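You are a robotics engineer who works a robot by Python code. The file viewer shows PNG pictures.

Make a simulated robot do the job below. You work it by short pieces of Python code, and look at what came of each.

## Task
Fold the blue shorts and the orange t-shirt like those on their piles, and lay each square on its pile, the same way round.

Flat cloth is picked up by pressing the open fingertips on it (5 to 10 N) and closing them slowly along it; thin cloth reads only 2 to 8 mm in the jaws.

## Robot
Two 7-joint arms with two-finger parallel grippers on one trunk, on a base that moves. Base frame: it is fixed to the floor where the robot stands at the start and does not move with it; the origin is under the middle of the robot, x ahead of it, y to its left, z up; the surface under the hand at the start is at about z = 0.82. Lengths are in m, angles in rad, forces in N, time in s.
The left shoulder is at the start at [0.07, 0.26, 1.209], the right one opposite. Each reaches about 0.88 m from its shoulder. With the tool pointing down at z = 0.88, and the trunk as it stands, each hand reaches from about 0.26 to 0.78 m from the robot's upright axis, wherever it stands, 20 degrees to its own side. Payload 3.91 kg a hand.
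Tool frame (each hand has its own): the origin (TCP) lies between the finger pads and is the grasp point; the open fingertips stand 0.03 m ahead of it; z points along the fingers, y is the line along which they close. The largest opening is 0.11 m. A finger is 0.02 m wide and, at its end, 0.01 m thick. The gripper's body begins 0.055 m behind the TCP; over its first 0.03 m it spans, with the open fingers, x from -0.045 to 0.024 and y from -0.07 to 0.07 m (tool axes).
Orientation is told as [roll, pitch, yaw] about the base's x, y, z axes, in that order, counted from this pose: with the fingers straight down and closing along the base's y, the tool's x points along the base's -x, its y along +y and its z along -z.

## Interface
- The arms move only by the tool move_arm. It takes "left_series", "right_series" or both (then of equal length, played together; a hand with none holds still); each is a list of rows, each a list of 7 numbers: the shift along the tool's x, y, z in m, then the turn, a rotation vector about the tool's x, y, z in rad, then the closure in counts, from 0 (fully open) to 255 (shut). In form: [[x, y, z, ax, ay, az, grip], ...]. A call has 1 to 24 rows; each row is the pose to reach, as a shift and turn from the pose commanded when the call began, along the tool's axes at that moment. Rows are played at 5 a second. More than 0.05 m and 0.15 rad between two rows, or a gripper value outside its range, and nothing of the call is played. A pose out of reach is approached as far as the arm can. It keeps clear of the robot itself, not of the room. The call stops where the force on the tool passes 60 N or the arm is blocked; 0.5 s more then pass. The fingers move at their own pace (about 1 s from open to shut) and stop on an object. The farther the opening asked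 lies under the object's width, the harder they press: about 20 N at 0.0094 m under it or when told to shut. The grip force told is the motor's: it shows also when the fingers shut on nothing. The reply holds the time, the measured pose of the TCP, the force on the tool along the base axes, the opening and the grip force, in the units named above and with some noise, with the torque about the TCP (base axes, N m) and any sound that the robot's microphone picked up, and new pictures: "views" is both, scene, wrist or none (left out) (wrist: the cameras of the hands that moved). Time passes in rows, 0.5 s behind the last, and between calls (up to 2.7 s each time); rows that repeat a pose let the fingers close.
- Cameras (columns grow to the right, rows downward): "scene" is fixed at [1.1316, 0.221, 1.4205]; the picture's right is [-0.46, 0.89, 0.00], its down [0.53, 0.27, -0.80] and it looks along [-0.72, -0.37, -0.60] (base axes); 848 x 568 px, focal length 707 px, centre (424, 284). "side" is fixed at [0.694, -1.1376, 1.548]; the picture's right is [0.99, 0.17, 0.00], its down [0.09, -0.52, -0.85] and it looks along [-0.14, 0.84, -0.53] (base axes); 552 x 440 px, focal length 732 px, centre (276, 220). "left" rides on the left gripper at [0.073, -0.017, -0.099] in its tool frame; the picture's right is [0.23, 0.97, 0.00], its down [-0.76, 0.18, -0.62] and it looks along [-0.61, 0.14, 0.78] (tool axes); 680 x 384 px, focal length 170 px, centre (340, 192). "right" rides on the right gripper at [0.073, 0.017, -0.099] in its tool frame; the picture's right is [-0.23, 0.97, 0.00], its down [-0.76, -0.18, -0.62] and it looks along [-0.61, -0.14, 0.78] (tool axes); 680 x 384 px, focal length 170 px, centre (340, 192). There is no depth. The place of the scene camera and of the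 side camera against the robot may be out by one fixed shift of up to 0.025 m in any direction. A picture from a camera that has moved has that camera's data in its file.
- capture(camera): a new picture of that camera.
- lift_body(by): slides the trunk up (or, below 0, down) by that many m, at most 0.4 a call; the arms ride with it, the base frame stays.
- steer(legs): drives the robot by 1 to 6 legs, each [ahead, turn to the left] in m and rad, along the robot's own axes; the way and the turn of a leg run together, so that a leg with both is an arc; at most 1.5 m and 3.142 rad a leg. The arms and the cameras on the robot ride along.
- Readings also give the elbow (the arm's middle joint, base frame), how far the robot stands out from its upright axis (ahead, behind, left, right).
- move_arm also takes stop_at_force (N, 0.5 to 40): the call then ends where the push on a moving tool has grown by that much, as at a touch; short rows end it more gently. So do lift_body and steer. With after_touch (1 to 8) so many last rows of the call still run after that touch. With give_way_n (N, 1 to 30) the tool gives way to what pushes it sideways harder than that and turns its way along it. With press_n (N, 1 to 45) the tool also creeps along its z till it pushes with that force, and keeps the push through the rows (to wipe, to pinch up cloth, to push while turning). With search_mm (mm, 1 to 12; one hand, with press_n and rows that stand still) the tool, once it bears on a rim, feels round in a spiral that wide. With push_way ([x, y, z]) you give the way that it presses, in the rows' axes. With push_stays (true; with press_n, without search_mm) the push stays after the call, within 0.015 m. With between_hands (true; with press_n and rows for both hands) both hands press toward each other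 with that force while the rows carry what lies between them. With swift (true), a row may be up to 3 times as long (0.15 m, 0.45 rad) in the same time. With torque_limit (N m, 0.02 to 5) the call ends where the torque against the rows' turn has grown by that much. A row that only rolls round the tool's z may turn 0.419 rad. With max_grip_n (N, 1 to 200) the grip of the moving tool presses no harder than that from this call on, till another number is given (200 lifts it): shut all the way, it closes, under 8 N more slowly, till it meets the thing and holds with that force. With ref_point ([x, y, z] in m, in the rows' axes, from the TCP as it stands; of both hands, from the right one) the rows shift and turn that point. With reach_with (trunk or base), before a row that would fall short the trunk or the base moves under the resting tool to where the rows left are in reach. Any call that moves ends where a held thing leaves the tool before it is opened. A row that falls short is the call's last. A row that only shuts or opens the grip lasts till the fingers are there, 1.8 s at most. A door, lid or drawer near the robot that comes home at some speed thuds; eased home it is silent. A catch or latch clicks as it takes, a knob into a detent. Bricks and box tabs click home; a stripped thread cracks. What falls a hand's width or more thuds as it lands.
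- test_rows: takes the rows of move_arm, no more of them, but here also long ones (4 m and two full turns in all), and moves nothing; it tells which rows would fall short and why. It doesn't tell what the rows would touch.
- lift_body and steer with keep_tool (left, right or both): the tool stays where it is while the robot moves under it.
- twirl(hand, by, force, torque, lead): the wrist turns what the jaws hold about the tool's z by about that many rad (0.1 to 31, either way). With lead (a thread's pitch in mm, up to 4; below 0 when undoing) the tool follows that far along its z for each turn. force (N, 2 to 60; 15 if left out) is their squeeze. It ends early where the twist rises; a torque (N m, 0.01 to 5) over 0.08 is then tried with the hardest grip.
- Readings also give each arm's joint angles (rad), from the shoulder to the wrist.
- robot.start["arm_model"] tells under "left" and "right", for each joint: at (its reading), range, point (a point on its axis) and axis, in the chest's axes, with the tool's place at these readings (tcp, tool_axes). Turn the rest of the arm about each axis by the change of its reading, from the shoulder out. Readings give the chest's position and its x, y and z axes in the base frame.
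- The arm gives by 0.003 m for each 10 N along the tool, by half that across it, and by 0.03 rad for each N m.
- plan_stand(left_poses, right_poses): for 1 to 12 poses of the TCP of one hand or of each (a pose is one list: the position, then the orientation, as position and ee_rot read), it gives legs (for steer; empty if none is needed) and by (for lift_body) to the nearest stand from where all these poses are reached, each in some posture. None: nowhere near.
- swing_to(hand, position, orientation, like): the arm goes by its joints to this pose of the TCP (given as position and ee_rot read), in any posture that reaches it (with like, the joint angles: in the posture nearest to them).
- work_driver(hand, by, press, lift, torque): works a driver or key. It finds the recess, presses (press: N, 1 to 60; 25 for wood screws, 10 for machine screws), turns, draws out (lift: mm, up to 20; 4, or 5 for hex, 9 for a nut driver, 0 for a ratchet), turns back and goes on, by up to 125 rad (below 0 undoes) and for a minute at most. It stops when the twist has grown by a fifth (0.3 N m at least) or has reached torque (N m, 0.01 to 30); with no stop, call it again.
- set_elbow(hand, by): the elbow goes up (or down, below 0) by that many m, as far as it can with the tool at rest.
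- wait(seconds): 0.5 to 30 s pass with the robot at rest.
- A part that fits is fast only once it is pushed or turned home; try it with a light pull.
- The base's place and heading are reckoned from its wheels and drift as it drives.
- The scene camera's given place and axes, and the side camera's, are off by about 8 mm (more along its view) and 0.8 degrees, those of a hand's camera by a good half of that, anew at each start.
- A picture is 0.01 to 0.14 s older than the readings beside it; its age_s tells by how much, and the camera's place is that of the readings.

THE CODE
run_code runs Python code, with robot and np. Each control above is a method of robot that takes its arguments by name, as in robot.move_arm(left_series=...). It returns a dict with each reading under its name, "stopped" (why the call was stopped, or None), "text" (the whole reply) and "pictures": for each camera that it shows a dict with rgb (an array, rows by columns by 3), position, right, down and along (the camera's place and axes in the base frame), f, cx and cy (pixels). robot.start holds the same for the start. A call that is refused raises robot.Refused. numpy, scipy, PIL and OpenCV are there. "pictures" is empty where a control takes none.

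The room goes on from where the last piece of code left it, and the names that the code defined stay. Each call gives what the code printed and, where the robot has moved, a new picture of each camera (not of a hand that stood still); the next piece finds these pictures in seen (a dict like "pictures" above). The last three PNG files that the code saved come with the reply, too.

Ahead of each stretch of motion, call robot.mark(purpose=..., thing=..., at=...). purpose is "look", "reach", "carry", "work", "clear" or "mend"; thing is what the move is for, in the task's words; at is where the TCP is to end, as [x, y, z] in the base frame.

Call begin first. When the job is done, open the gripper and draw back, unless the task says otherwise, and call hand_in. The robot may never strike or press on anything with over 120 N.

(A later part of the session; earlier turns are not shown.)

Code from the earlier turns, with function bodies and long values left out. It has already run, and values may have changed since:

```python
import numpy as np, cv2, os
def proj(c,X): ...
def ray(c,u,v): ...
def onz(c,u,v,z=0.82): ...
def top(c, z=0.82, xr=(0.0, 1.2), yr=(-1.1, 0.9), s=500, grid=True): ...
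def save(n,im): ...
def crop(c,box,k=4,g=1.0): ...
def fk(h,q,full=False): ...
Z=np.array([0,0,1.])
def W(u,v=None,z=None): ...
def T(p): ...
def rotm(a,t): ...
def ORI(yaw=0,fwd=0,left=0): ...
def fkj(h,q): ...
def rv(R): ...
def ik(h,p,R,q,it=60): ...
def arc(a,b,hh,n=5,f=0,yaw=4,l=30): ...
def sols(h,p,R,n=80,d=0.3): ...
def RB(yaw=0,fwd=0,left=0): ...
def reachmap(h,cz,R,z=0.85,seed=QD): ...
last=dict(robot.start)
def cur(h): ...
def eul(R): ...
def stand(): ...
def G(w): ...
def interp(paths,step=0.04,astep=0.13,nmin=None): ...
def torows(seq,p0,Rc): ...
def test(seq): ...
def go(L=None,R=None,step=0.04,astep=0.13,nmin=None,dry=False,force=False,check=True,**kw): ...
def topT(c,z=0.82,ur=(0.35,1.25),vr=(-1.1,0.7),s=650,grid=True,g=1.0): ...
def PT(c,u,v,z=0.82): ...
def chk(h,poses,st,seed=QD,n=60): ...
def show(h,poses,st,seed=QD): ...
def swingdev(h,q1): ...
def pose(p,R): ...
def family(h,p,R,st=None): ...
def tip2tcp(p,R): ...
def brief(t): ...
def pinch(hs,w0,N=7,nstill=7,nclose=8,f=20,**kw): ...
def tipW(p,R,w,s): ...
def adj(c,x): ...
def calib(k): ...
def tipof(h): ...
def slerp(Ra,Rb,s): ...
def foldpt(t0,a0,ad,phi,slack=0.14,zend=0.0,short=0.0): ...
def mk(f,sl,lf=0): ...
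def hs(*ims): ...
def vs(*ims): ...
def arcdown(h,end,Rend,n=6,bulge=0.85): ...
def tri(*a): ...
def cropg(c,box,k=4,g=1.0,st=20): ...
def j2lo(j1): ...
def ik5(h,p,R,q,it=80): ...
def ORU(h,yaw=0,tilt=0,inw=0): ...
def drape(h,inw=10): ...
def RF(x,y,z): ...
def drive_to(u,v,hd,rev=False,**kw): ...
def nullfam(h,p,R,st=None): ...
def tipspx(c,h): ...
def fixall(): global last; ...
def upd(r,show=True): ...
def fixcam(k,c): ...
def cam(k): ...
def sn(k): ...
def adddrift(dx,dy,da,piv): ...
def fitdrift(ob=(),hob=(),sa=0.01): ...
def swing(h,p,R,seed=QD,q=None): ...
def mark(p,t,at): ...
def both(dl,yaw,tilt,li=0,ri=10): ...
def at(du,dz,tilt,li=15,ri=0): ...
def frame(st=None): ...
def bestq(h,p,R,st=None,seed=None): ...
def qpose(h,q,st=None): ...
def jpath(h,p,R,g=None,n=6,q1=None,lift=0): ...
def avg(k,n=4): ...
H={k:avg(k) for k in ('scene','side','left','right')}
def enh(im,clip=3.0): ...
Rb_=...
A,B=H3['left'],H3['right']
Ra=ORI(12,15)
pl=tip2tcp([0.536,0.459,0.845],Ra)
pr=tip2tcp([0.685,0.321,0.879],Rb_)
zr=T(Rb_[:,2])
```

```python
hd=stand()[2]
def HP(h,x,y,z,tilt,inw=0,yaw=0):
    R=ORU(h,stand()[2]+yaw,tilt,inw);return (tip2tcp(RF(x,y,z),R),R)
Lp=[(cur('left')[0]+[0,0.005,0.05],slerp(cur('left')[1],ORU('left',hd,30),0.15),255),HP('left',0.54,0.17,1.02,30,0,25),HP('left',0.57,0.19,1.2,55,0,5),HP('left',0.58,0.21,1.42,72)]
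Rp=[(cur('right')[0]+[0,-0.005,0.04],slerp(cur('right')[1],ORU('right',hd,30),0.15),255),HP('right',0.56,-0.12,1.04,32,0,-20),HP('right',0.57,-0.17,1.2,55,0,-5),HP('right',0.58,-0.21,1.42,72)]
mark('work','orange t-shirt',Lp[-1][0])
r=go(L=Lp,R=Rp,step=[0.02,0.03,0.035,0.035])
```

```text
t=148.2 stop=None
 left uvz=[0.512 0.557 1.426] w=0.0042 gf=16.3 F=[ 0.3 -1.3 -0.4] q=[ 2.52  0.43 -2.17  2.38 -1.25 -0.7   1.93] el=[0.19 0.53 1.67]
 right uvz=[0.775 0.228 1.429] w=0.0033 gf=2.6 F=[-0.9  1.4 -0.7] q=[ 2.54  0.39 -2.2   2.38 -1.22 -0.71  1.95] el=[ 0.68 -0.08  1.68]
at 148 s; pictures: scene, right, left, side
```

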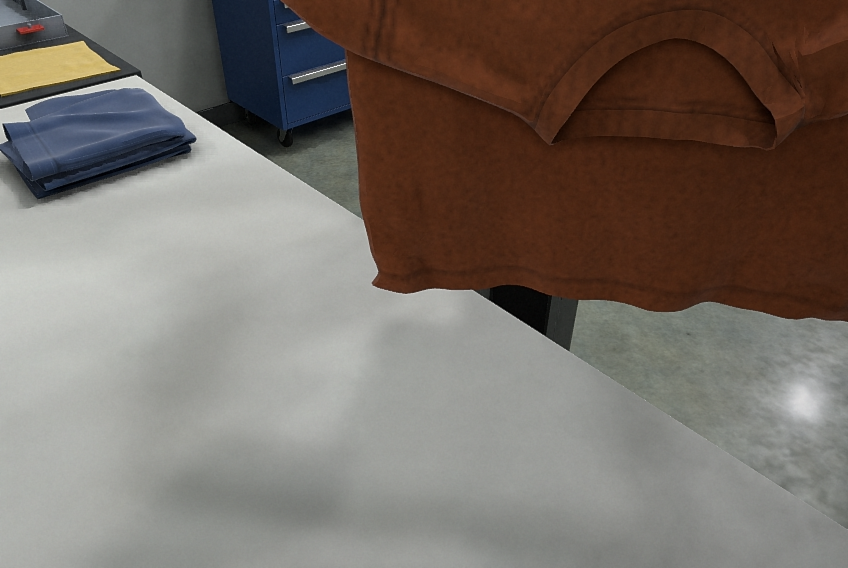

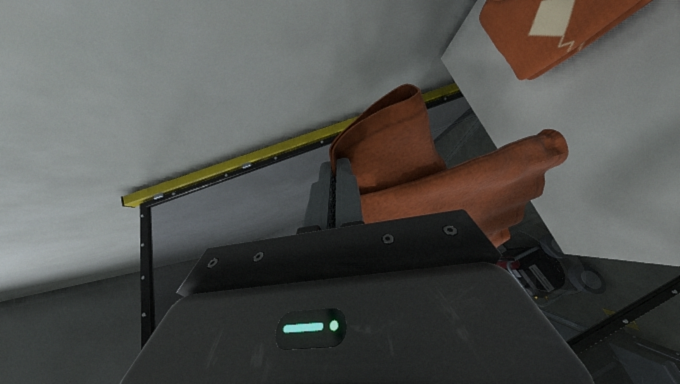

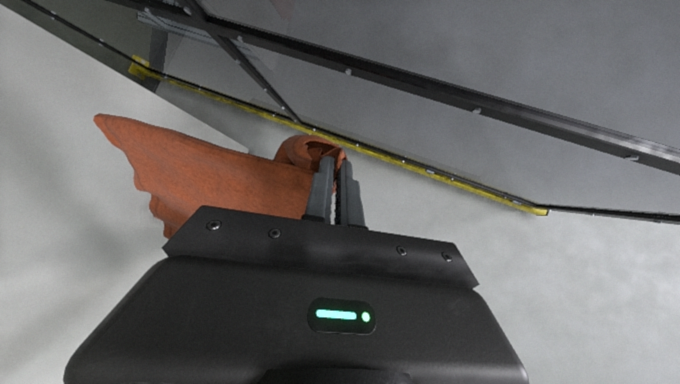

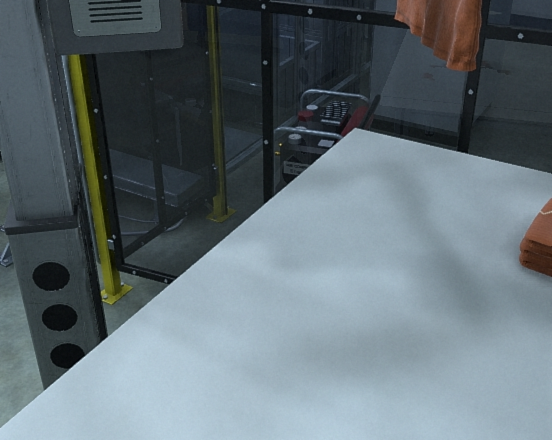

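```python
S_,D_=sn('scene'),sn('side');A,B=sn('left'),sn('right')
print('hem R',tri((S_,374,284),(D_,474,70)),tri((S_,374,284),(B,567,150)),'hem L',tri((A,96,118),(D_,396,18)))
mark('carry','orange t-shirt',[0.6,0.21,0.86])
r=upd(robot.steer(legs=[[0,np.radians(-stand()[2])]]));print(np.round(stand(),3))
```

```text
hem R (array([0.762, 0.302, 1.129]), np.float64(0.0013)) (array([0.744, 0.299, 1.125]), np.float64(0.0121)) hem L (array([0.547, 0.53 , 1.122]), np.float64(0.0064))
t=151.3 stop=None
 left uvz=[0.774 0.243 1.427] w=0.0042 gf=15.9 F=[-0.6 -1.4 -0.4] q=[ 2.52  0.43 -2.17  2.38 -1.25 -0.7   1.93] el=[0.51 0.43 1.67]
 right uvz=[ 0.764 -0.178  1.429] w=0.0033 gf=2.7 F=[-0.4  1.3 -1. ] q=[ 2.54  0.39 -2.2   2.38 -1.23 -0.71  1.95] el=[ 0.49 -0.35  1.68]
[ 0.214  0.04  -1.191  1.389]
at 151 s; pictures: scene, right, left, side
```

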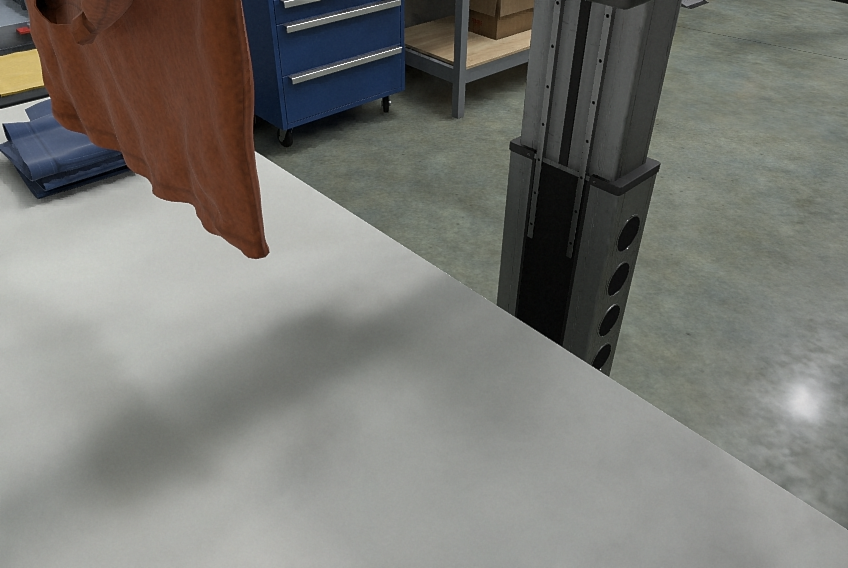

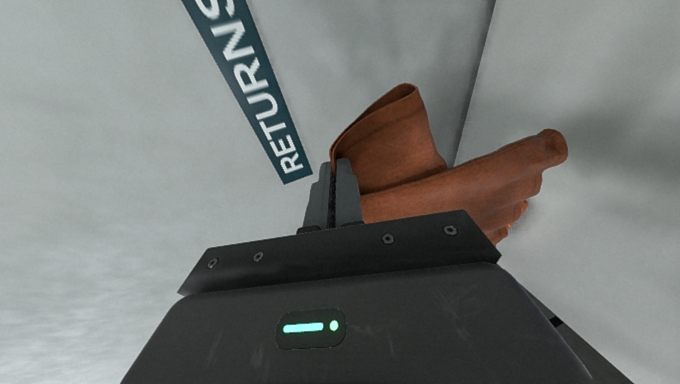

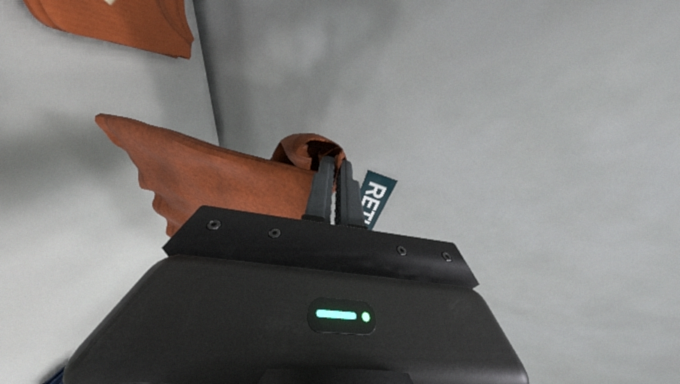

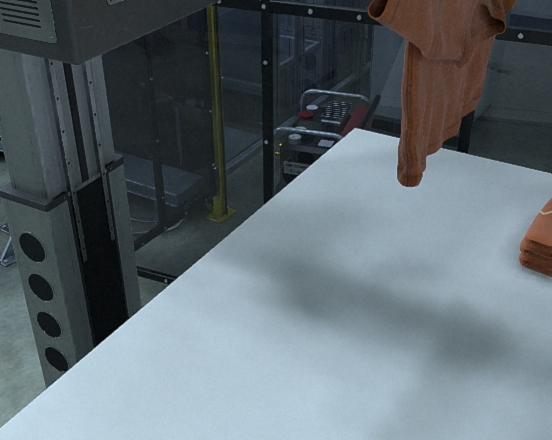

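```python
def HT(u,z,tilt,half=0.211,vc=0.0,inw=0,yaw=0):
    o=[]
    for h,s in (('left',1),('right',-1)):
        R=ORU(h,yaw,tilt,inw);d=rotm(Z,np.radians(yaw))@np.array([0,s*half,0]);o.append((tip2tcp(np.array([u,vc,z])+d,R),R))
    return o
def go2(w,**kw): return go(L=[x[0] for x in w],R=[x[1] for x in w],**kw)
def t2(w,**kw): return brief(test(interp({'left':[x[0] for x in w],'right':[x[1] for x in w]},**kw)))
w=[HT(0.92,1.27,66,vc=0.01),HT(0.97,1.15,58),HT(0.92,1.085,55),HT(0.80,0.985,48),HT(0.67,0.895,40),HT(0.62,0.848,35)]
print(t2(w));print(t2(w[:2]))
for h,i in (('left',0),('right',1)): show(h,[x[i] for x in w],stand(),last[h+'_joint angles'])
```

```text
ok
ok
  left [0.89 0.22 1.28] err 0.000 [ 2.04  0.43 -2.16  1.93 -0.91 -0.88  1.41] el [0.62 0.43 1.53]
  left [0.94 0.21 1.17] err 0.000 [ 1.77  0.39 -2.15  1.61 -0.65 -0.78  1.09] el [0.65 0.41 1.44]
  left [0.9  0.21 1.1 ] err 0.000 [ 1.7   0.39 -2.21  1.72 -0.65 -0.89  1.18] el [0.65 0.41 1.42]
  left [0.78 0.21 1.01] err 0.000 [ 1.56  0.32 -2.33  1.93 -0.78 -1.09  1.49] el [0.66 0.39 1.36]
  left [0.65 0.21 0.92] err 0.000 [ 1.33  0.17 -2.41  2.01 -1.17 -1.24  2.04] el [0.65 0.33 1.28]
  left [0.6  0.21 0.87] err 0.000 [ 1.22  0.16 -2.45  1.98 -1.06 -1.25  1.96] el [0.64 0.33 1.24]
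  right [ 0.89 -0.2   1.28] err 0.000 [ 2.01  0.58 -2.15  1.93 -0.72 -0.86  1.12] el [ 0.58 -0.41  1.52]
  right [ 0.94 -0.21  1.17] err 0.000 [ 1.76  0.53 -2.16  1.61 -0.48 -0.71  0.86] el [ 0.61 -0.4   1.44]
  right [ 0.9  -0.21  1.1 ] err 0.000 [ 1.68  0.56 -2.21  1.73 -0.43 -0.83  0.87] el [ 0.61 -0.41  1.41]
  right [ 0.78 -0.21  1.01] err 0.000 [ 1.52  0.6  -2.31  1.95 -0.33 -1.05  0.87] el [ 0.6  -0.42  1.35]
  right [ 0.65 -0.21  0.92] err 0.000 [ 1.32  0.59 -2.51  2.06  0.1  -1.22  0.62] el [ 0.58 -0.42  1.28]
  right [ 0.6  -0.21  0.87] err 0.000 [ 1.19  0.58 -2.54  2.03  0.23 -1.22  0.52] el [ 0.57 -0.42  1.24]
at 153 s; pictures: scene, side
```

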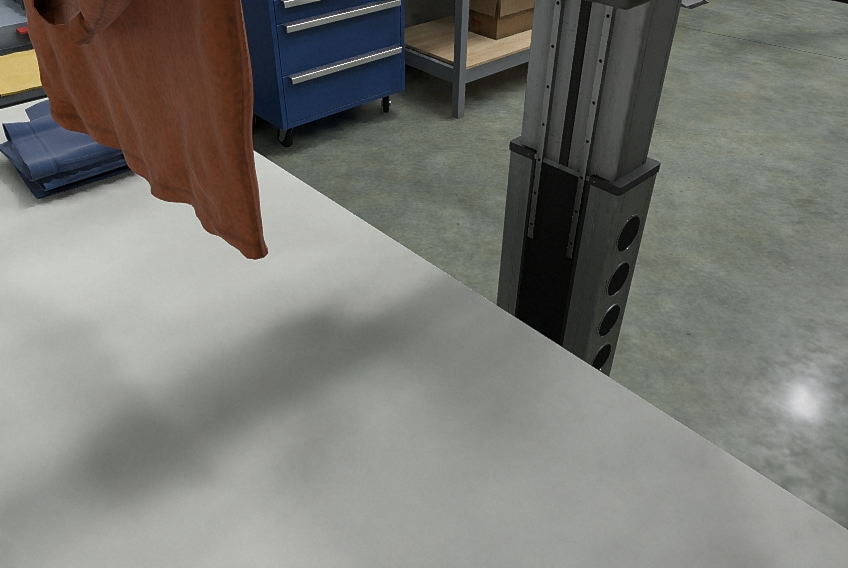

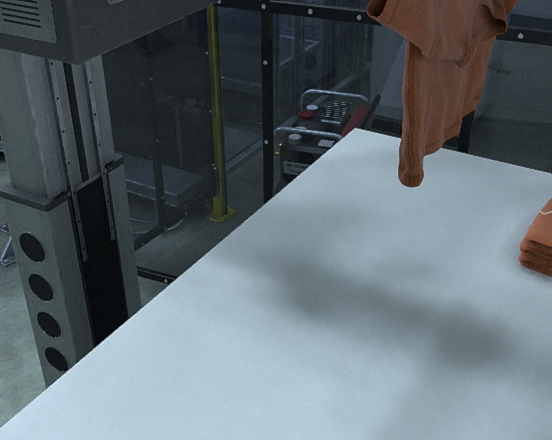

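```python
mark('carry','orange t-shirt',w[-1][0][0])
r=go2(w[:5],step=[0.04,0.035,0.03,0.03,0.03])
```

```text
t=158.3 stop=None
 left uvz=[0.65  0.212 0.918] w=0.0042 gf=15.9 F=[-0.3 -1.2 -0.3] q=[ 1.12  0.41 -2.03  2.01 -1.2  -1.34  1.64] el=[0.61 0.42 1.22]
 right uvz=[ 0.651 -0.212  0.918] w=0.0030 gf=2.6 F=[-0.2  0.8 -0.4] q=[ 1.1   0.75 -2.21  2.06  0.21 -1.22  0.23] el=[ 0.53 -0.47  1.24]
at 158 s; pictures: scene, right, left, side
```

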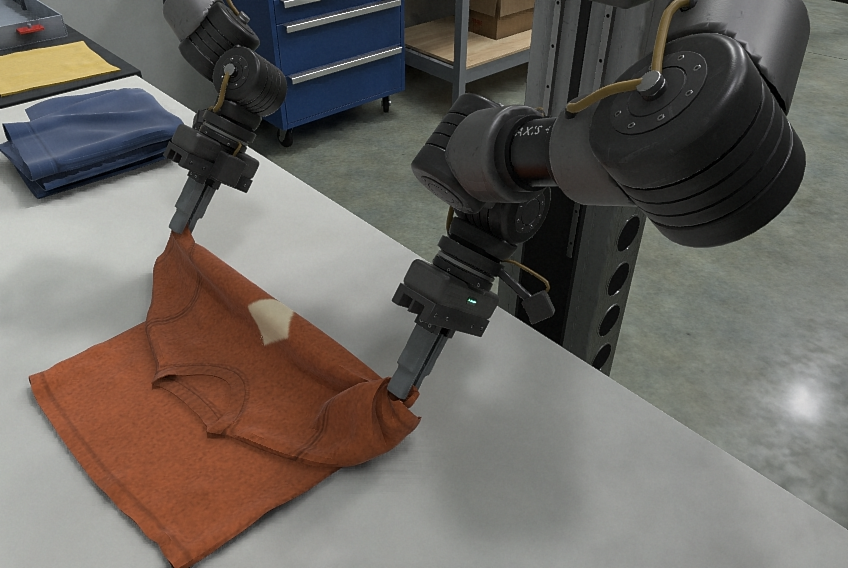

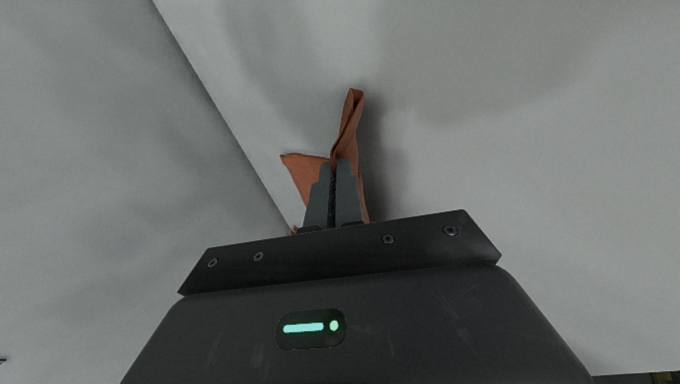

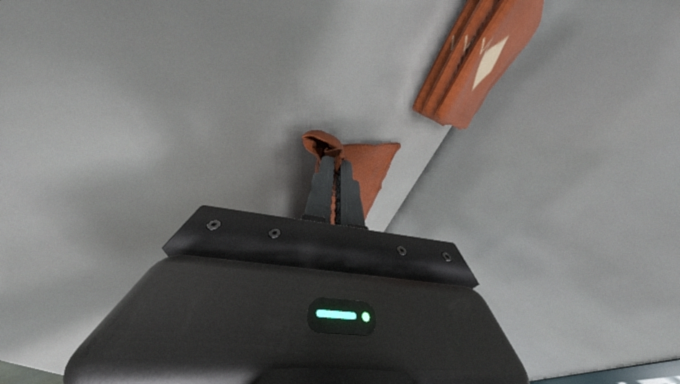

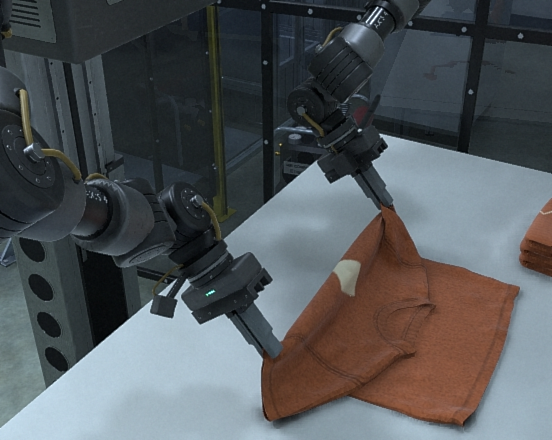

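```python
w=[HT(0.63,0.862,37),HT(0.60,0.845,35)]
mark('carry','orange t-shirt',w[-1][0][0])
r=go2(w,step=0.022)
w=[[(x[0]+[0,0,0.004],x[1],G(0.03)) for x in HT(0.598,0.845,35)],[(x[0],x[1],G(0.035)) for x in HT(0.575,0.875,30,0.215)],[(x[0],x[1],G(0.04)) for x in HT(0.58,0.93,22,0.23)]]
mark('clear','orange t-shirt',w[-1][0][0])
r=go2(w,step=0.025,nmin=[3,1,1])
```

```text
t=159.8 stop=None
 left uvz=[0.583 0.212 0.87 ] w=0.0042 gf=15.6 F=[-0.1 -0.9 -0.4] q=[ 1.02  0.37 -2.15  2.01 -1.1  -1.4   1.64] el=[0.59 0.41 1.18]
 right uvz=[ 0.583 -0.21   0.87 ] w=0.0030 gf=2.4 F=[-0.5  0.7 -0.2] q=[ 0.84  0.76 -2.17  2.05  0.58 -1.21 -0.14] el=[ 0.48 -0.47  1.18]
t=163.5 stop=None
 left uvz=[0.569 0.23  0.957] w=0.0399 gf=0.0 F=[-0.2 -0.1  0.2] q=[-0.25 -0.01 -0.09  2.33 -0.52 -1.71 -0.96] el=[0.23 0.29 1.01]
 right uvz=[ 0.569 -0.231  0.958] w=0.0402 gf=0.1 F=[-0.2 -0.2 -0.5] q=[ 1.23  0.72 -2.    2.33 -1.22 -1.02  1.51] el=[ 0.55 -0.46  1.27]
at 164 s; pictures: scene, right, left, side
```

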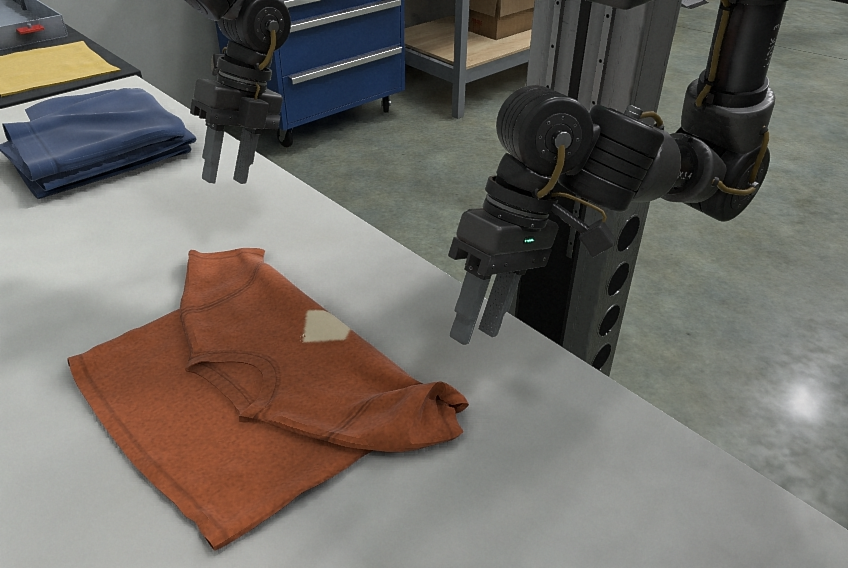

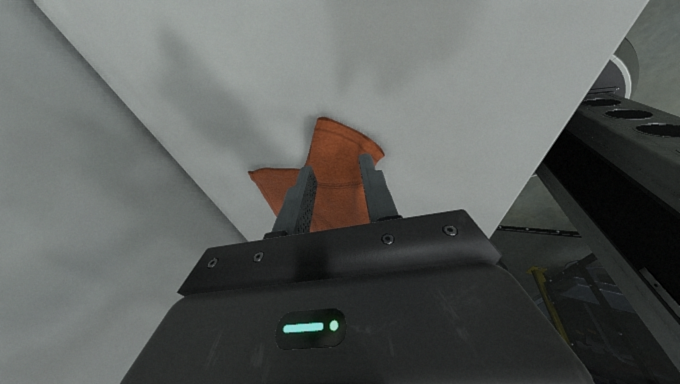

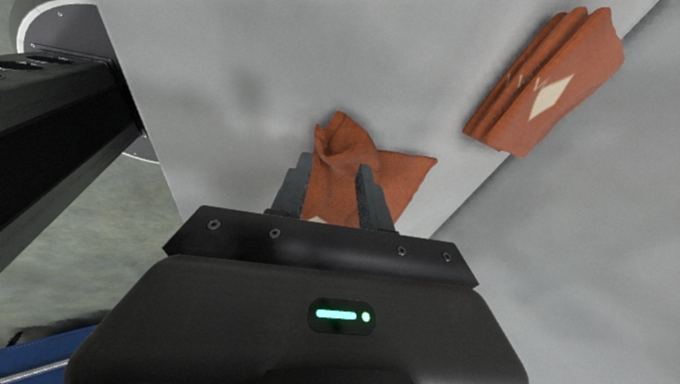

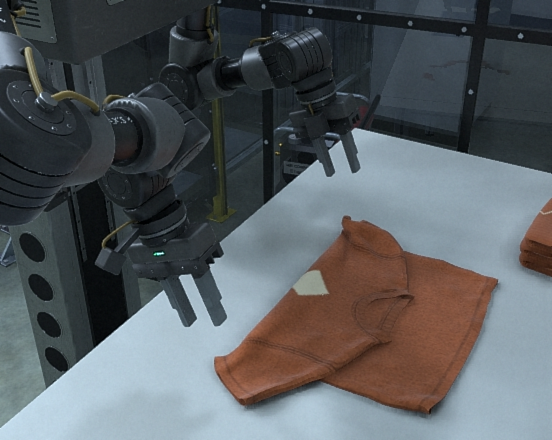

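```python
fitdrift([('scene','left',1,(460,341)),('scene','left',-1,(489,334)),('scene','right',-1,(209,181)),('scene','right',1,(240,182)),('side','right',1,(188,323)),('side','right',-1,(219,322)),('side','left',-1,(330,174)),('side','left',1,(355,170))],sa=0.02)
S_,D_=avg('scene',3),avg('side',3)
save('a.png',hs(topT(S_,z=0.826,ur=(0.5,0.96),vr=(-0.33,0.33),s=1000,g=1.4),topT(D_,z=0.826,ur=(0.5,0.96),vr=(-0.33,0.33),s=1000,g=1.3)))
save('b.png',hs(cropg(S_,(350,365,485,465),5,1.6),cropg(sn('left'),(295,100,400,200),5,1.4)))
```

```text
drift [ 0.0056 -0.0096] 2.11 [-0.2 -0.9 -0.4 -1.5  0.3 -0.1  0.3 -0.7  0.8 -0.7  0.  -0.5  1.2 -0.4
  1.  -0.1  0.  -0.2  1.8]
at 164 s; pictures: a.png, b.png
```

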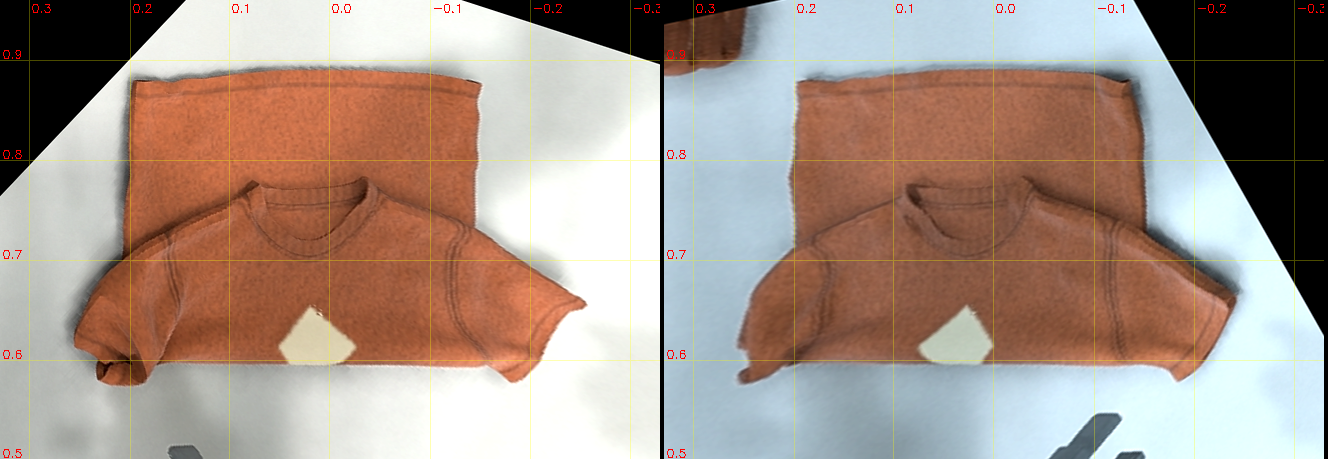

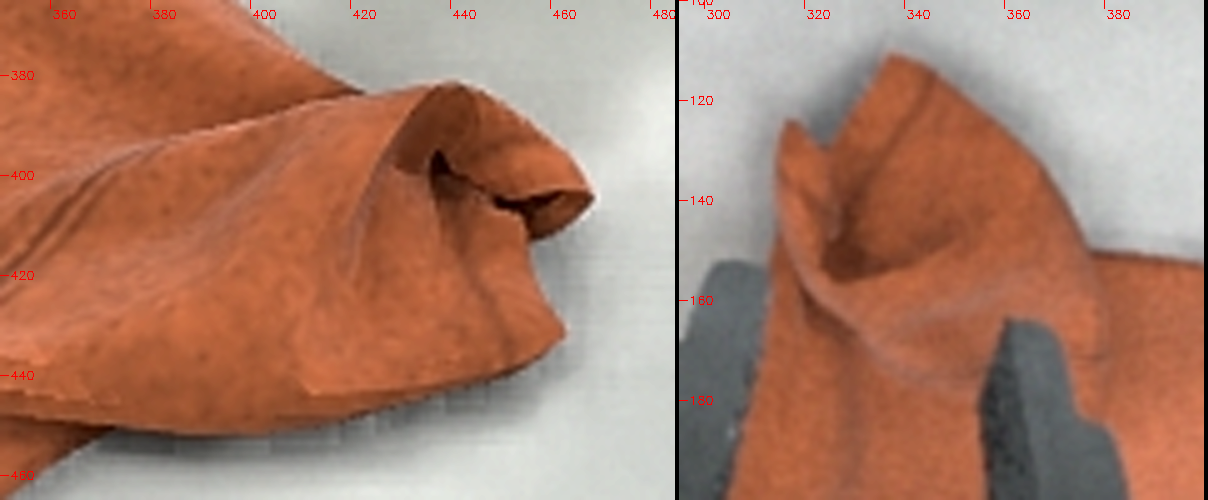

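```python
save('a.png',cropg(S_,(160,285,380,460),5,1.6,10))
save('b.png',cropg(D_,(300,235,440,395),6,1.4,10))
```

```text
at 164 s; pictures: a.png, b.png
```

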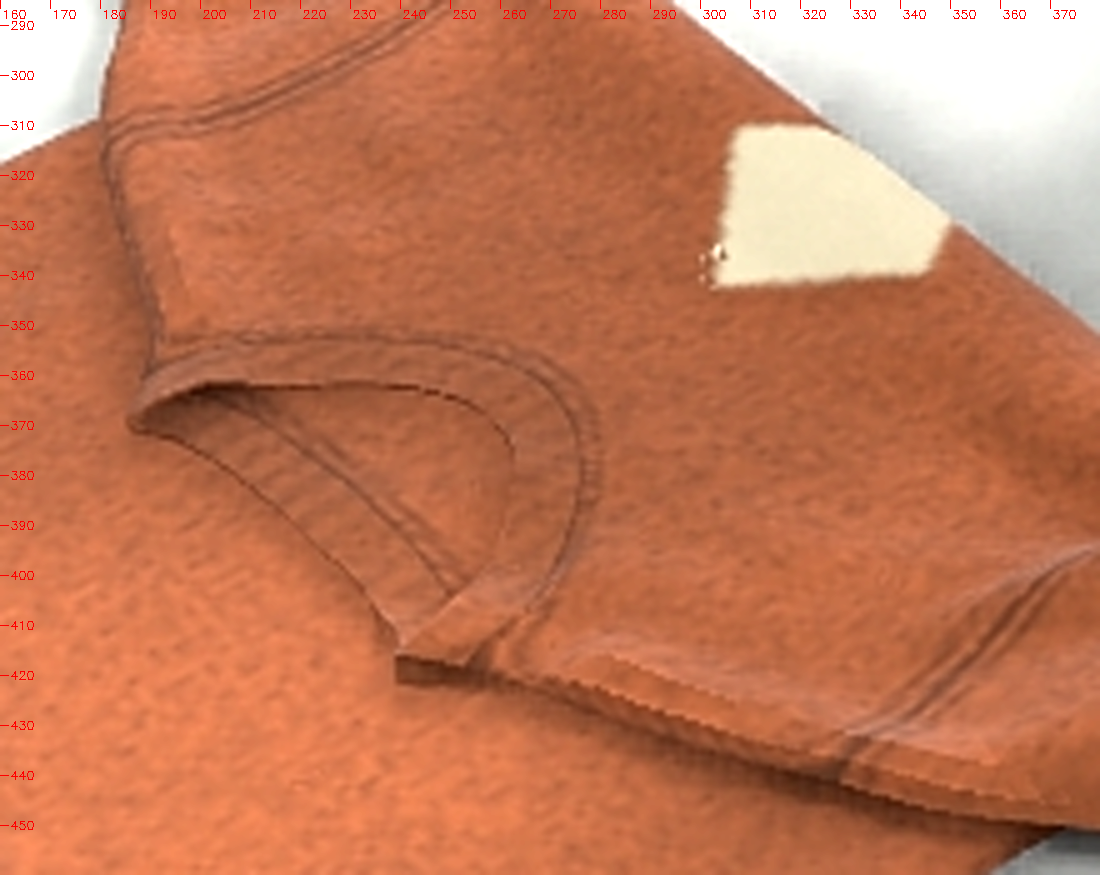

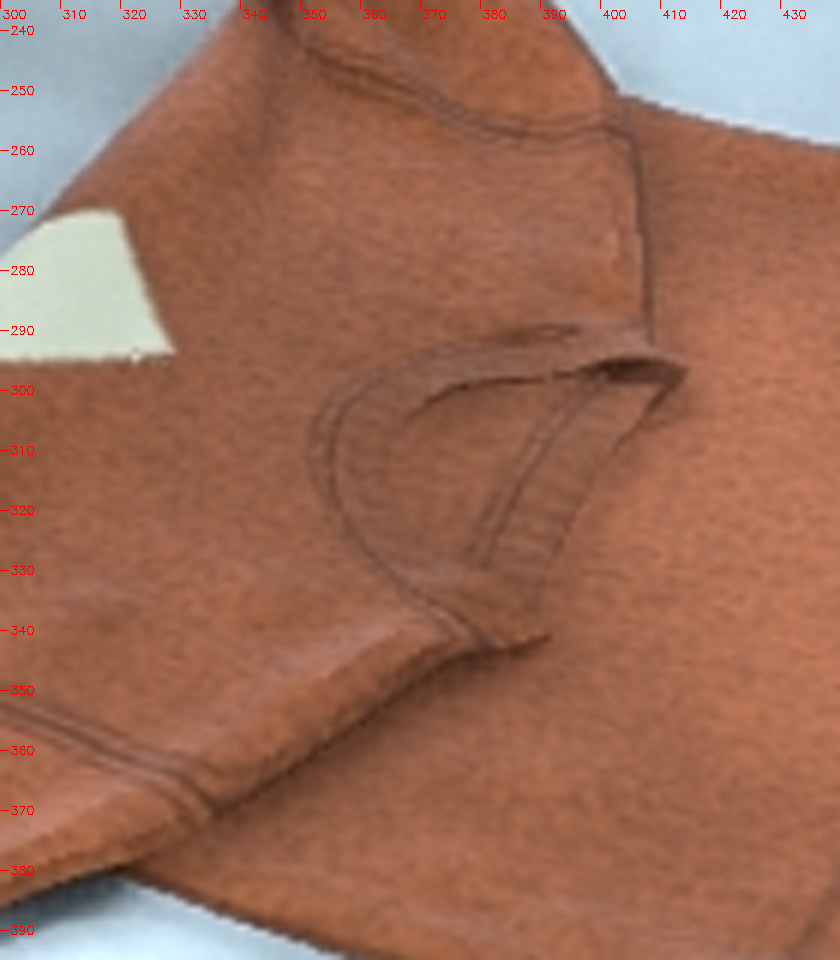

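```python
for n,a,b in (('sh R',(181,313),(333,369)),('sh L',(328,438),(404,256)),('col R',(186,369),(391,341)),('col L',(239,418),(414,297)),('kite',(303,342),(329,294)),('hemR',(68,359),(428,415)),('hemL',(214,549),(498,280)),('slR',(190,251),(245,405)),('slL',(462,433),(362,220))):
    print(n,tri((S_,*a),(D_,*b)))
print(tri((S_,462,433),(sn('left'),337,111)),cur('left')[0],stand())
```

```text
sh R (array([ 0.738, -0.129,  0.832]), np.float64(0.0005))
sh L (array([0.726, 0.169, 0.836]), np.float64(0.0017))
col R (array([ 0.784, -0.033,  0.83 ]), np.float64(0.0004))
col L (array([0.779, 0.078, 0.832]), np.float64(0.001))
kite (array([0.656, 0.023, 0.829]), np.float64(0.0006))
hemR (array([ 0.879, -0.143,  0.831]), np.float64(0.0011))
hemL (array([0.879, 0.195, 0.826]), np.float64(0.0004))
slR (array([ 0.664, -0.245,  0.832]), np.float64(0.0026))
slL (array([0.612, 0.255, 0.825]), np.float64(0.002))
(array([0.612, 0.253, 0.822]), np.float64(0.0)) [0.5675791  0.23307723 0.9568    ] (np.float64(0.21992161299421453), np.float64(0.030322117317039002), np.float64(0.9200044895761474), 1.3887)
at 164 s; pictures: none, as the robot has not moved
```

```python
gl=np.array([0.744,0.135])-0.015*np.array([np.cos(np.radians(18)),np.sin(np.radians(18))]);gr=np.array([0.751,-0.095])-0.015*np.array([np.cos(np.radians(-16)),np.sin(np.radians(-16))])
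def flipway(ue,sl=0.12,tend=30,inw=8):
    w=[]
    for phi in (0,20,45,70,95,120,145,165,180):
        s=phi/180;o=[]
        for h,g,yaw in (('left',gl,18),('right',gr,-16)):
            uf=(g[0]+ue+(g[0]-0.733))/2;r_=g[0]-uf;re=r_*(1-sl*np.sin(np.radians(phi)))
            p=[uf+re*np.cos(np.radians(phi)),g[1],0.8265+re*np.sin(np.radians(phi))+0.008*s]
            R=ORU(h,yaw*(1-1.5*s),3+(tend-3)*min(1,s*1.6),inw);o.append((tip2tcp(p,R),R))
        w.append(o)
    return w
w=flipway(0.455)
pre=[(x[0]+[0,0,0.035],x[1],G(0.04)) for x in w[0]]
print(t2([pre]+w))
for i,h in enumerate(('left','right')): print(np.round(bestq(h,*w[0][i])[0],2),np.round(bestq(h,*w[-1][i])[0],2))
```

```text
left : row 7 (row 7: the arm would meet the robot's body; short by 0.023 m and 0.0 rad | right : row 16, 17, 18, 19, 20, 21, 22 (row 16: joint 3, 5 at its end; short by 0.009 m and 0.017 rad
[ 0.43 -0.05 -0.17  1.22 -1.3  -1.44  0.21] [-0.68  0.05 -0.53  2.14  0.42 -0.92 -1.82]
[ 0.4  -0.05 -0.02  1.25 -1.32 -1.5   0.08] [-0.71  0.05 -0.42  2.16  0.3  -0.92 -1.73]
at 164 s; pictures: scene, side
```

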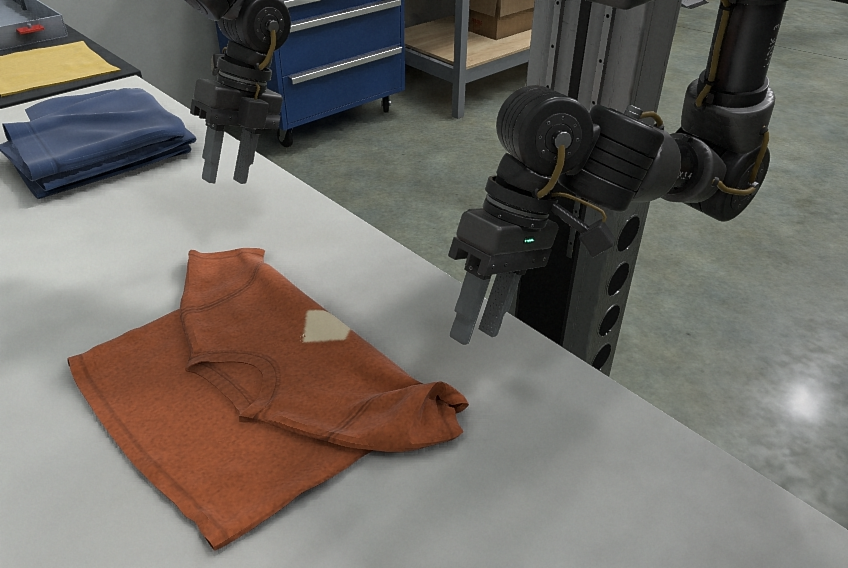

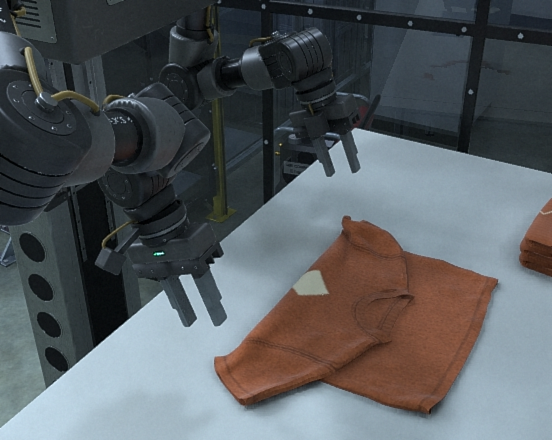

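```python
for inw in (-5,0,8,15):
    w=flipway(0.455,inw=inw);pre=[(x[0]+[0,0,0.035],x[1],G(0.04)) for x in w[0]]
    print(inw,brief(test(interp({'left':[x[0] for x in [pre]+w]}))),[np.round(x[1],2) for x in chk('left',[x[0] for x in w[:1]],stand())])
Rb_=ORU('right',-16,14,0);p=tip2tcp([gr[0]-0.015,gr[1],0.885],Rb_);q,er=bestq('right',p,Rb_);print(np.round(q,2),swingdev('right',q))
mark('reach','orange t-shirt',p)
r=swing('right',p,Rb_,q=q)
```

```text
-5 left : row 12, 13, 14, 15, 16, 17, 18, 19, 20, 21, 22 (row 12: the arm would meet the robot's body; short by 0.018 m and 0.035 rad [array([ 0.37, -0.08, -0.47,  1.3 , -0.07, -1.69, -0.74])]
0 left : row 13, 14, 15, 16, 17, 18, 19, 20, 21 (row 13: the arm would meet the robot's body; short by 0.019 m and 0.035 rad [array([ 0.32, -0.1 , -0.38,  1.36, -0.06, -1.65, -0.82])]
8 left : row 6 (row 6: the arm would meet the robot's body; short by 0.023 m and 0.0 rad [array([ 0.37, -0.1 , -0.09,  1.28, -1.11, -1.52, -0.05])]
15 left : row 5, 6, 7, 8 (row 5: the arm would meet the robot's body; short by 0.02 m and 0.052 rad [array([ 0.33, -0.1 ,  0.  ,  1.31, -1.17, -1.42, -0.08])]
[ 0.25  0.06 -0.52  1.72 -0.   -1.73 -0.77] (np.float64(0.14278910256617064), np.float64(0.0))
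t=166.6 stop=None
 left uvz=[0.567 0.233 0.957] w=0.0399 gf=0.1 F=[-0.4  0.  -0.1] q=[-0.25 -0.01 -0.09  2.33 -0.52 -1.71 -0.96] el=[0.22 0.28 1.01]
 right uvz=[ 0.714 -0.089  0.914] w=0.0402 gf=0.0 F=[-0.  -0.4 -0.1] q=[ 0.24  0.06 -0.51  1.72 -0.02 -1.73 -0.75] el=[ 0.41 -0.23  1.03]
at 167 s; pictures: scene, right, side
```

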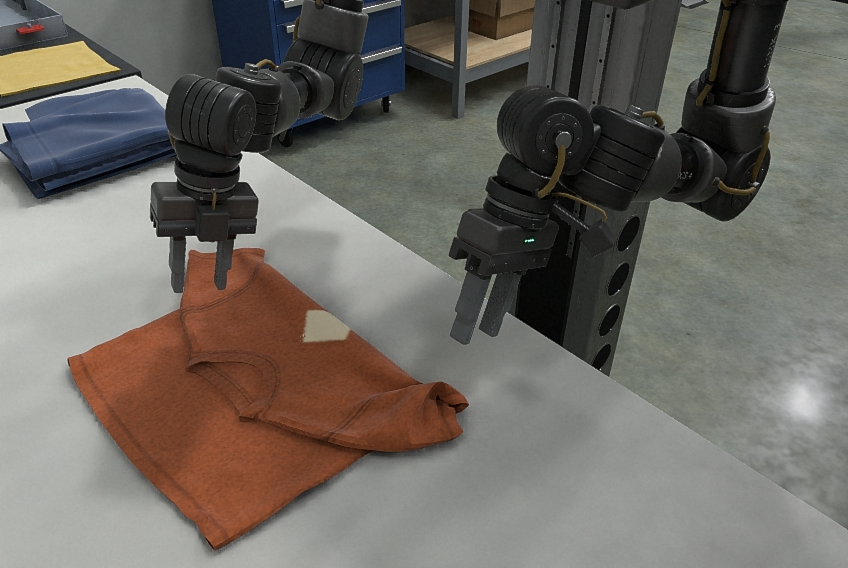

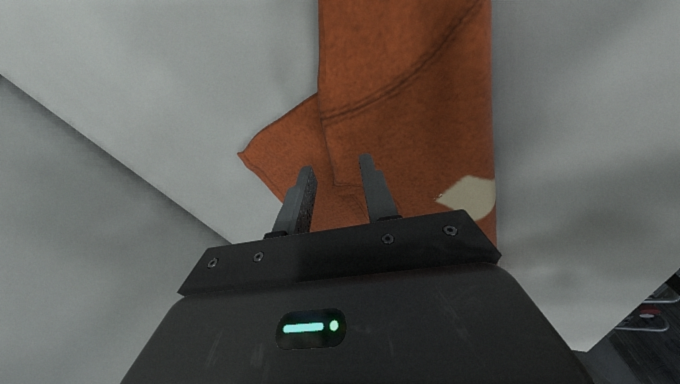

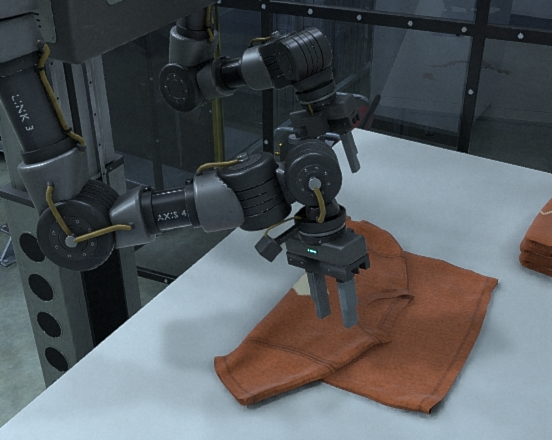

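```python
def flipway(ue,sl=0.12,tend=30,i0=0,i1=10):
    w=[]
    for phi in (0,20,45,70,95,120,145,165,180):
        s=phi/180;o=[]
        for h,g,yaw in (('left',gl,18),('right',gr,-16)):
            uf=(g[0]+ue+(g[0]-0.733))/2;r_=g[0]-uf;re=r_*(1-sl*np.sin(np.radians(phi)))
            p=[uf+re*np.cos(np.radians(phi)),g[1],0.8265+re*np.sin(np.radians(phi))+0.008*s]
            R=ORU(h,yaw*(1-1.5*s),3+(tend-3)*min(1,s*2),i0+(i1-i0)*min(1,s*2));o.append((tip2tcp(p,R),R))
        w.append(o)
    return w
for a in ((30,0,8),(35,0,8),(35,2,12),(35,0,15),(30,3,10)):
    w=flipway(0.455,0.15,*a);pre=[(x[0]+[0,0,0.035],x[1],G(0.04)) for x in w[0]];b=t2([pre]+w);print(a,b)
    if b=='ok': break
if b=='ok':
    r=go2([pre],step=0.035)
    A,B=cam('left'),cam('right')
    save('a.png',hs(topT(A,z=0.832,ur=(0.66,0.82),vr=(0.04,0.22),s=3000,g=1.3),topT(B,z=0.832,ur=(0.66,0.82),vr=(-0.18,0.0),s=3000,g=1.7)))
```

```text
(30, 0, 8) ok
t=169.0 stop=None
 left uvz=[0.727 0.13  0.892] w=0.0399 gf=0.1 F=[-0.3  0.2  0.1] q=[ 0.32 -0.14 -0.25  1.45 -0.42 -1.76 -0.59] el=[0.43 0.23 1.04]
 right uvz=[ 0.736 -0.091  0.891] w=0.0402 gf=0.0 F=[-0.5 -0.5  0. ] q=[ 0.3  -0.07 -0.3   1.5  -0.04 -1.76 -0.92] el=[ 0.44 -0.19  1.04]
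at 169 s; pictures: scene, right, left, side, a.png
```

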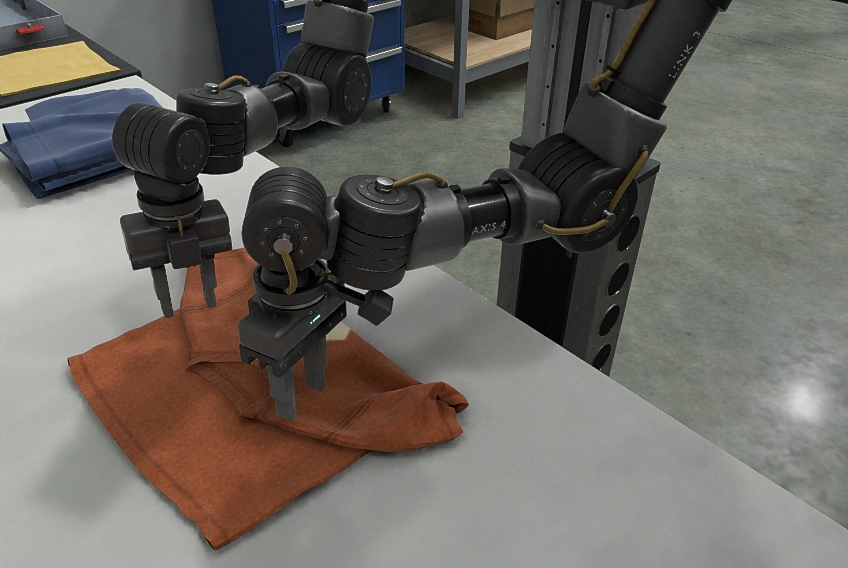

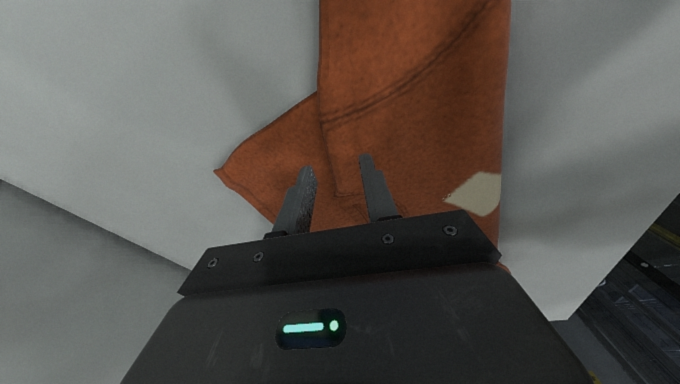

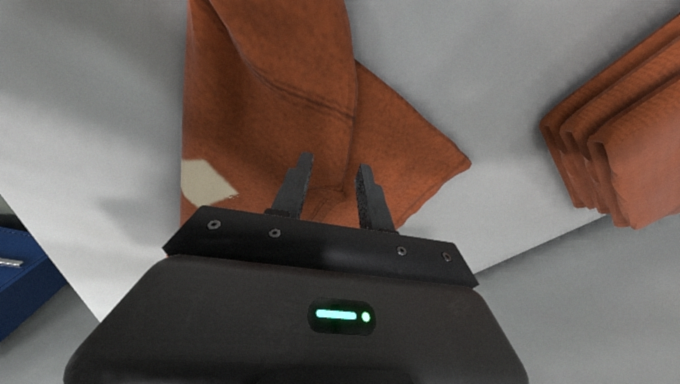

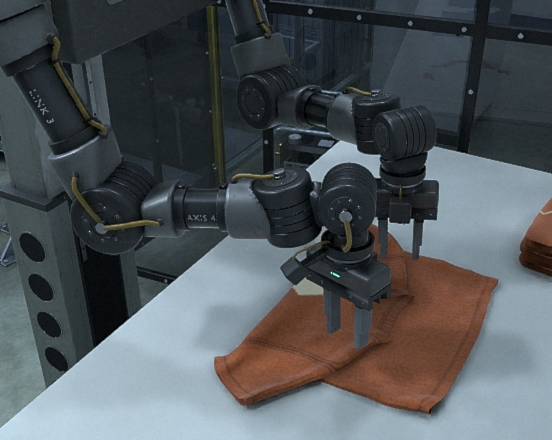

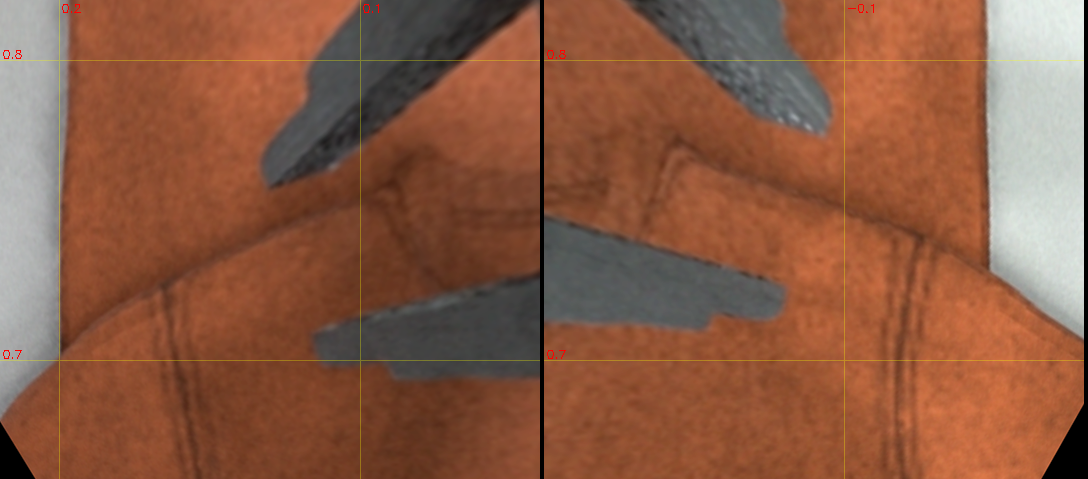

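```python
gl=gl+[-0.003,0]
w=flipway(0.455,0.15,30,0,8)
mark('work','orange t-shirt',w[0][0][0])
r=go2([[(x[0],x[1],G(0.04)) for x in w[0]],[(x[0],x[1],G(0.02)) for x in w[0]],[(x[0],x[1],255) for x in w[0]]],step=0.012)
mark('work','orange t-shirt',w[-1][0][0])
r=go2(w[1:2],step=0.015)
```

```text
t=176.4 stop=None
 left uvz=[0.725 0.129 0.856] w=0.0036 gf=19.1 F=[-0.5 -0.2  1.5] q=[ 0.32 -0.1  -0.3   1.34 -0.4  -1.65 -0.56] el=[0.43 0.25 1.04]
 right uvz=[ 0.734 -0.09   0.857] w=0.0030 gf=3.9 F=[ 0.1 -0.3  0.9] q=[ 0.3  -0.07 -0.3   1.4  -0.05 -1.66 -0.92] el=[ 0.43 -0.19  1.04]
  left_mean force: [-0.6, 0.0, 1.38]
  right_mean force: [0.22, -0.21, 0.73]
t=177.8 stop=None
 left uvz=[0.707 0.13  0.902] w=0.0036 gf=20.0 F=[-0.5 -0.5 -0.3] q=[ 0.23 -0.09 -0.32  1.62 -0.44 -1.73 -0.56] el=[0.4  0.25 1.03]
 right uvz=[ 0.717 -0.09   0.902] w=0.0030 gf=4.2 F=[-0.3 -0.6  0. ] q=[ 0.22 -0.02 -0.36  1.66 -0.07 -1.73 -0.9 ] el=[ 0.4  -0.21  1.03]
at 178 s; pictures: scene, right, left, side
```

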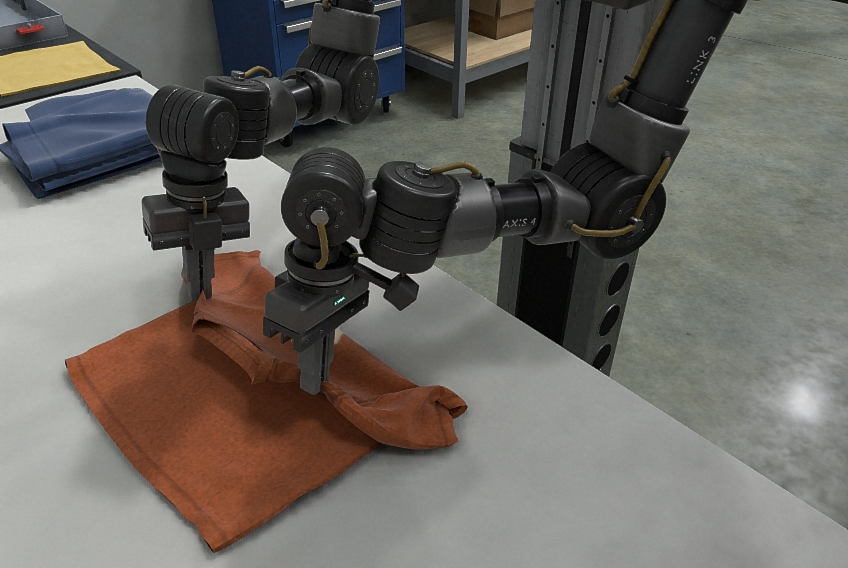

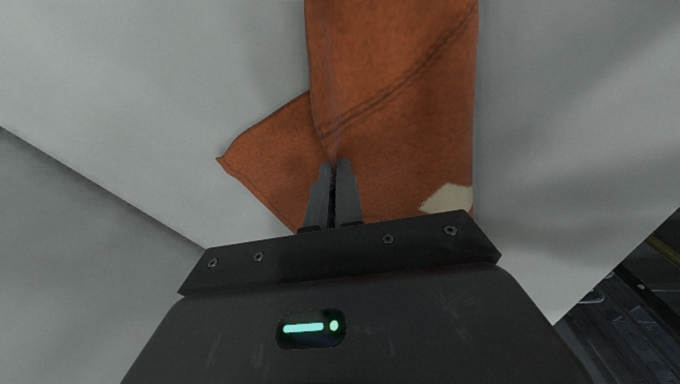

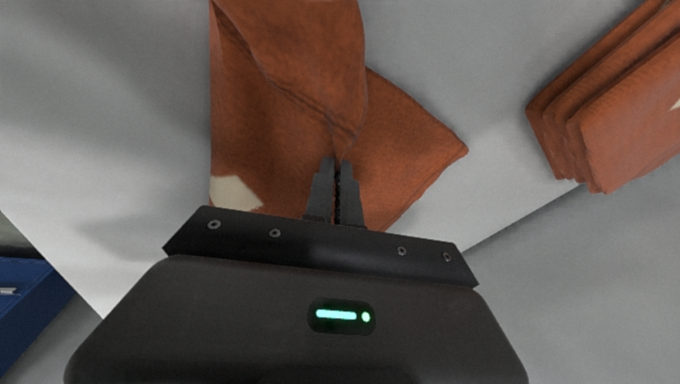

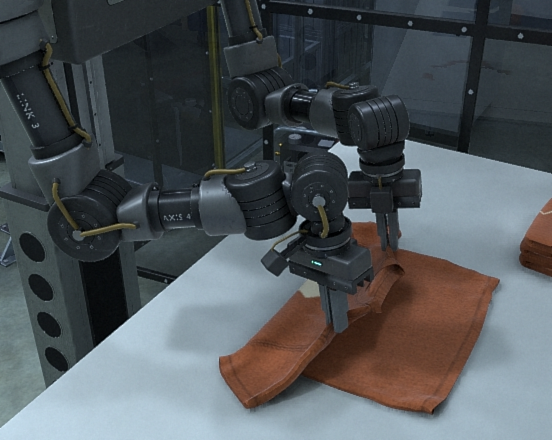

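```python
r=go2(w[2:8],step=0.025)
```

```text
t=181.9 stop=None
 left uvz=[0.444 0.136 0.895] w=0.0036 gf=19.4 F=[-0.2 -0.5  0.1] q=[ 0.3   0.43 -1.4   2.24 -1.46 -1.66  1.17] el=[0.4  0.42 1.05]
 right uvz=[ 0.453 -0.096  0.895] w=0.0030 gf=4.4 F=[-0.6 -0.2 -0.2] q=[ 0.39  0.5  -1.5   2.27 -1.45 -1.64  1.29] el=[ 0.43 -0.38  1.07]
at 182 s; pictures: scene, right, left, side
```

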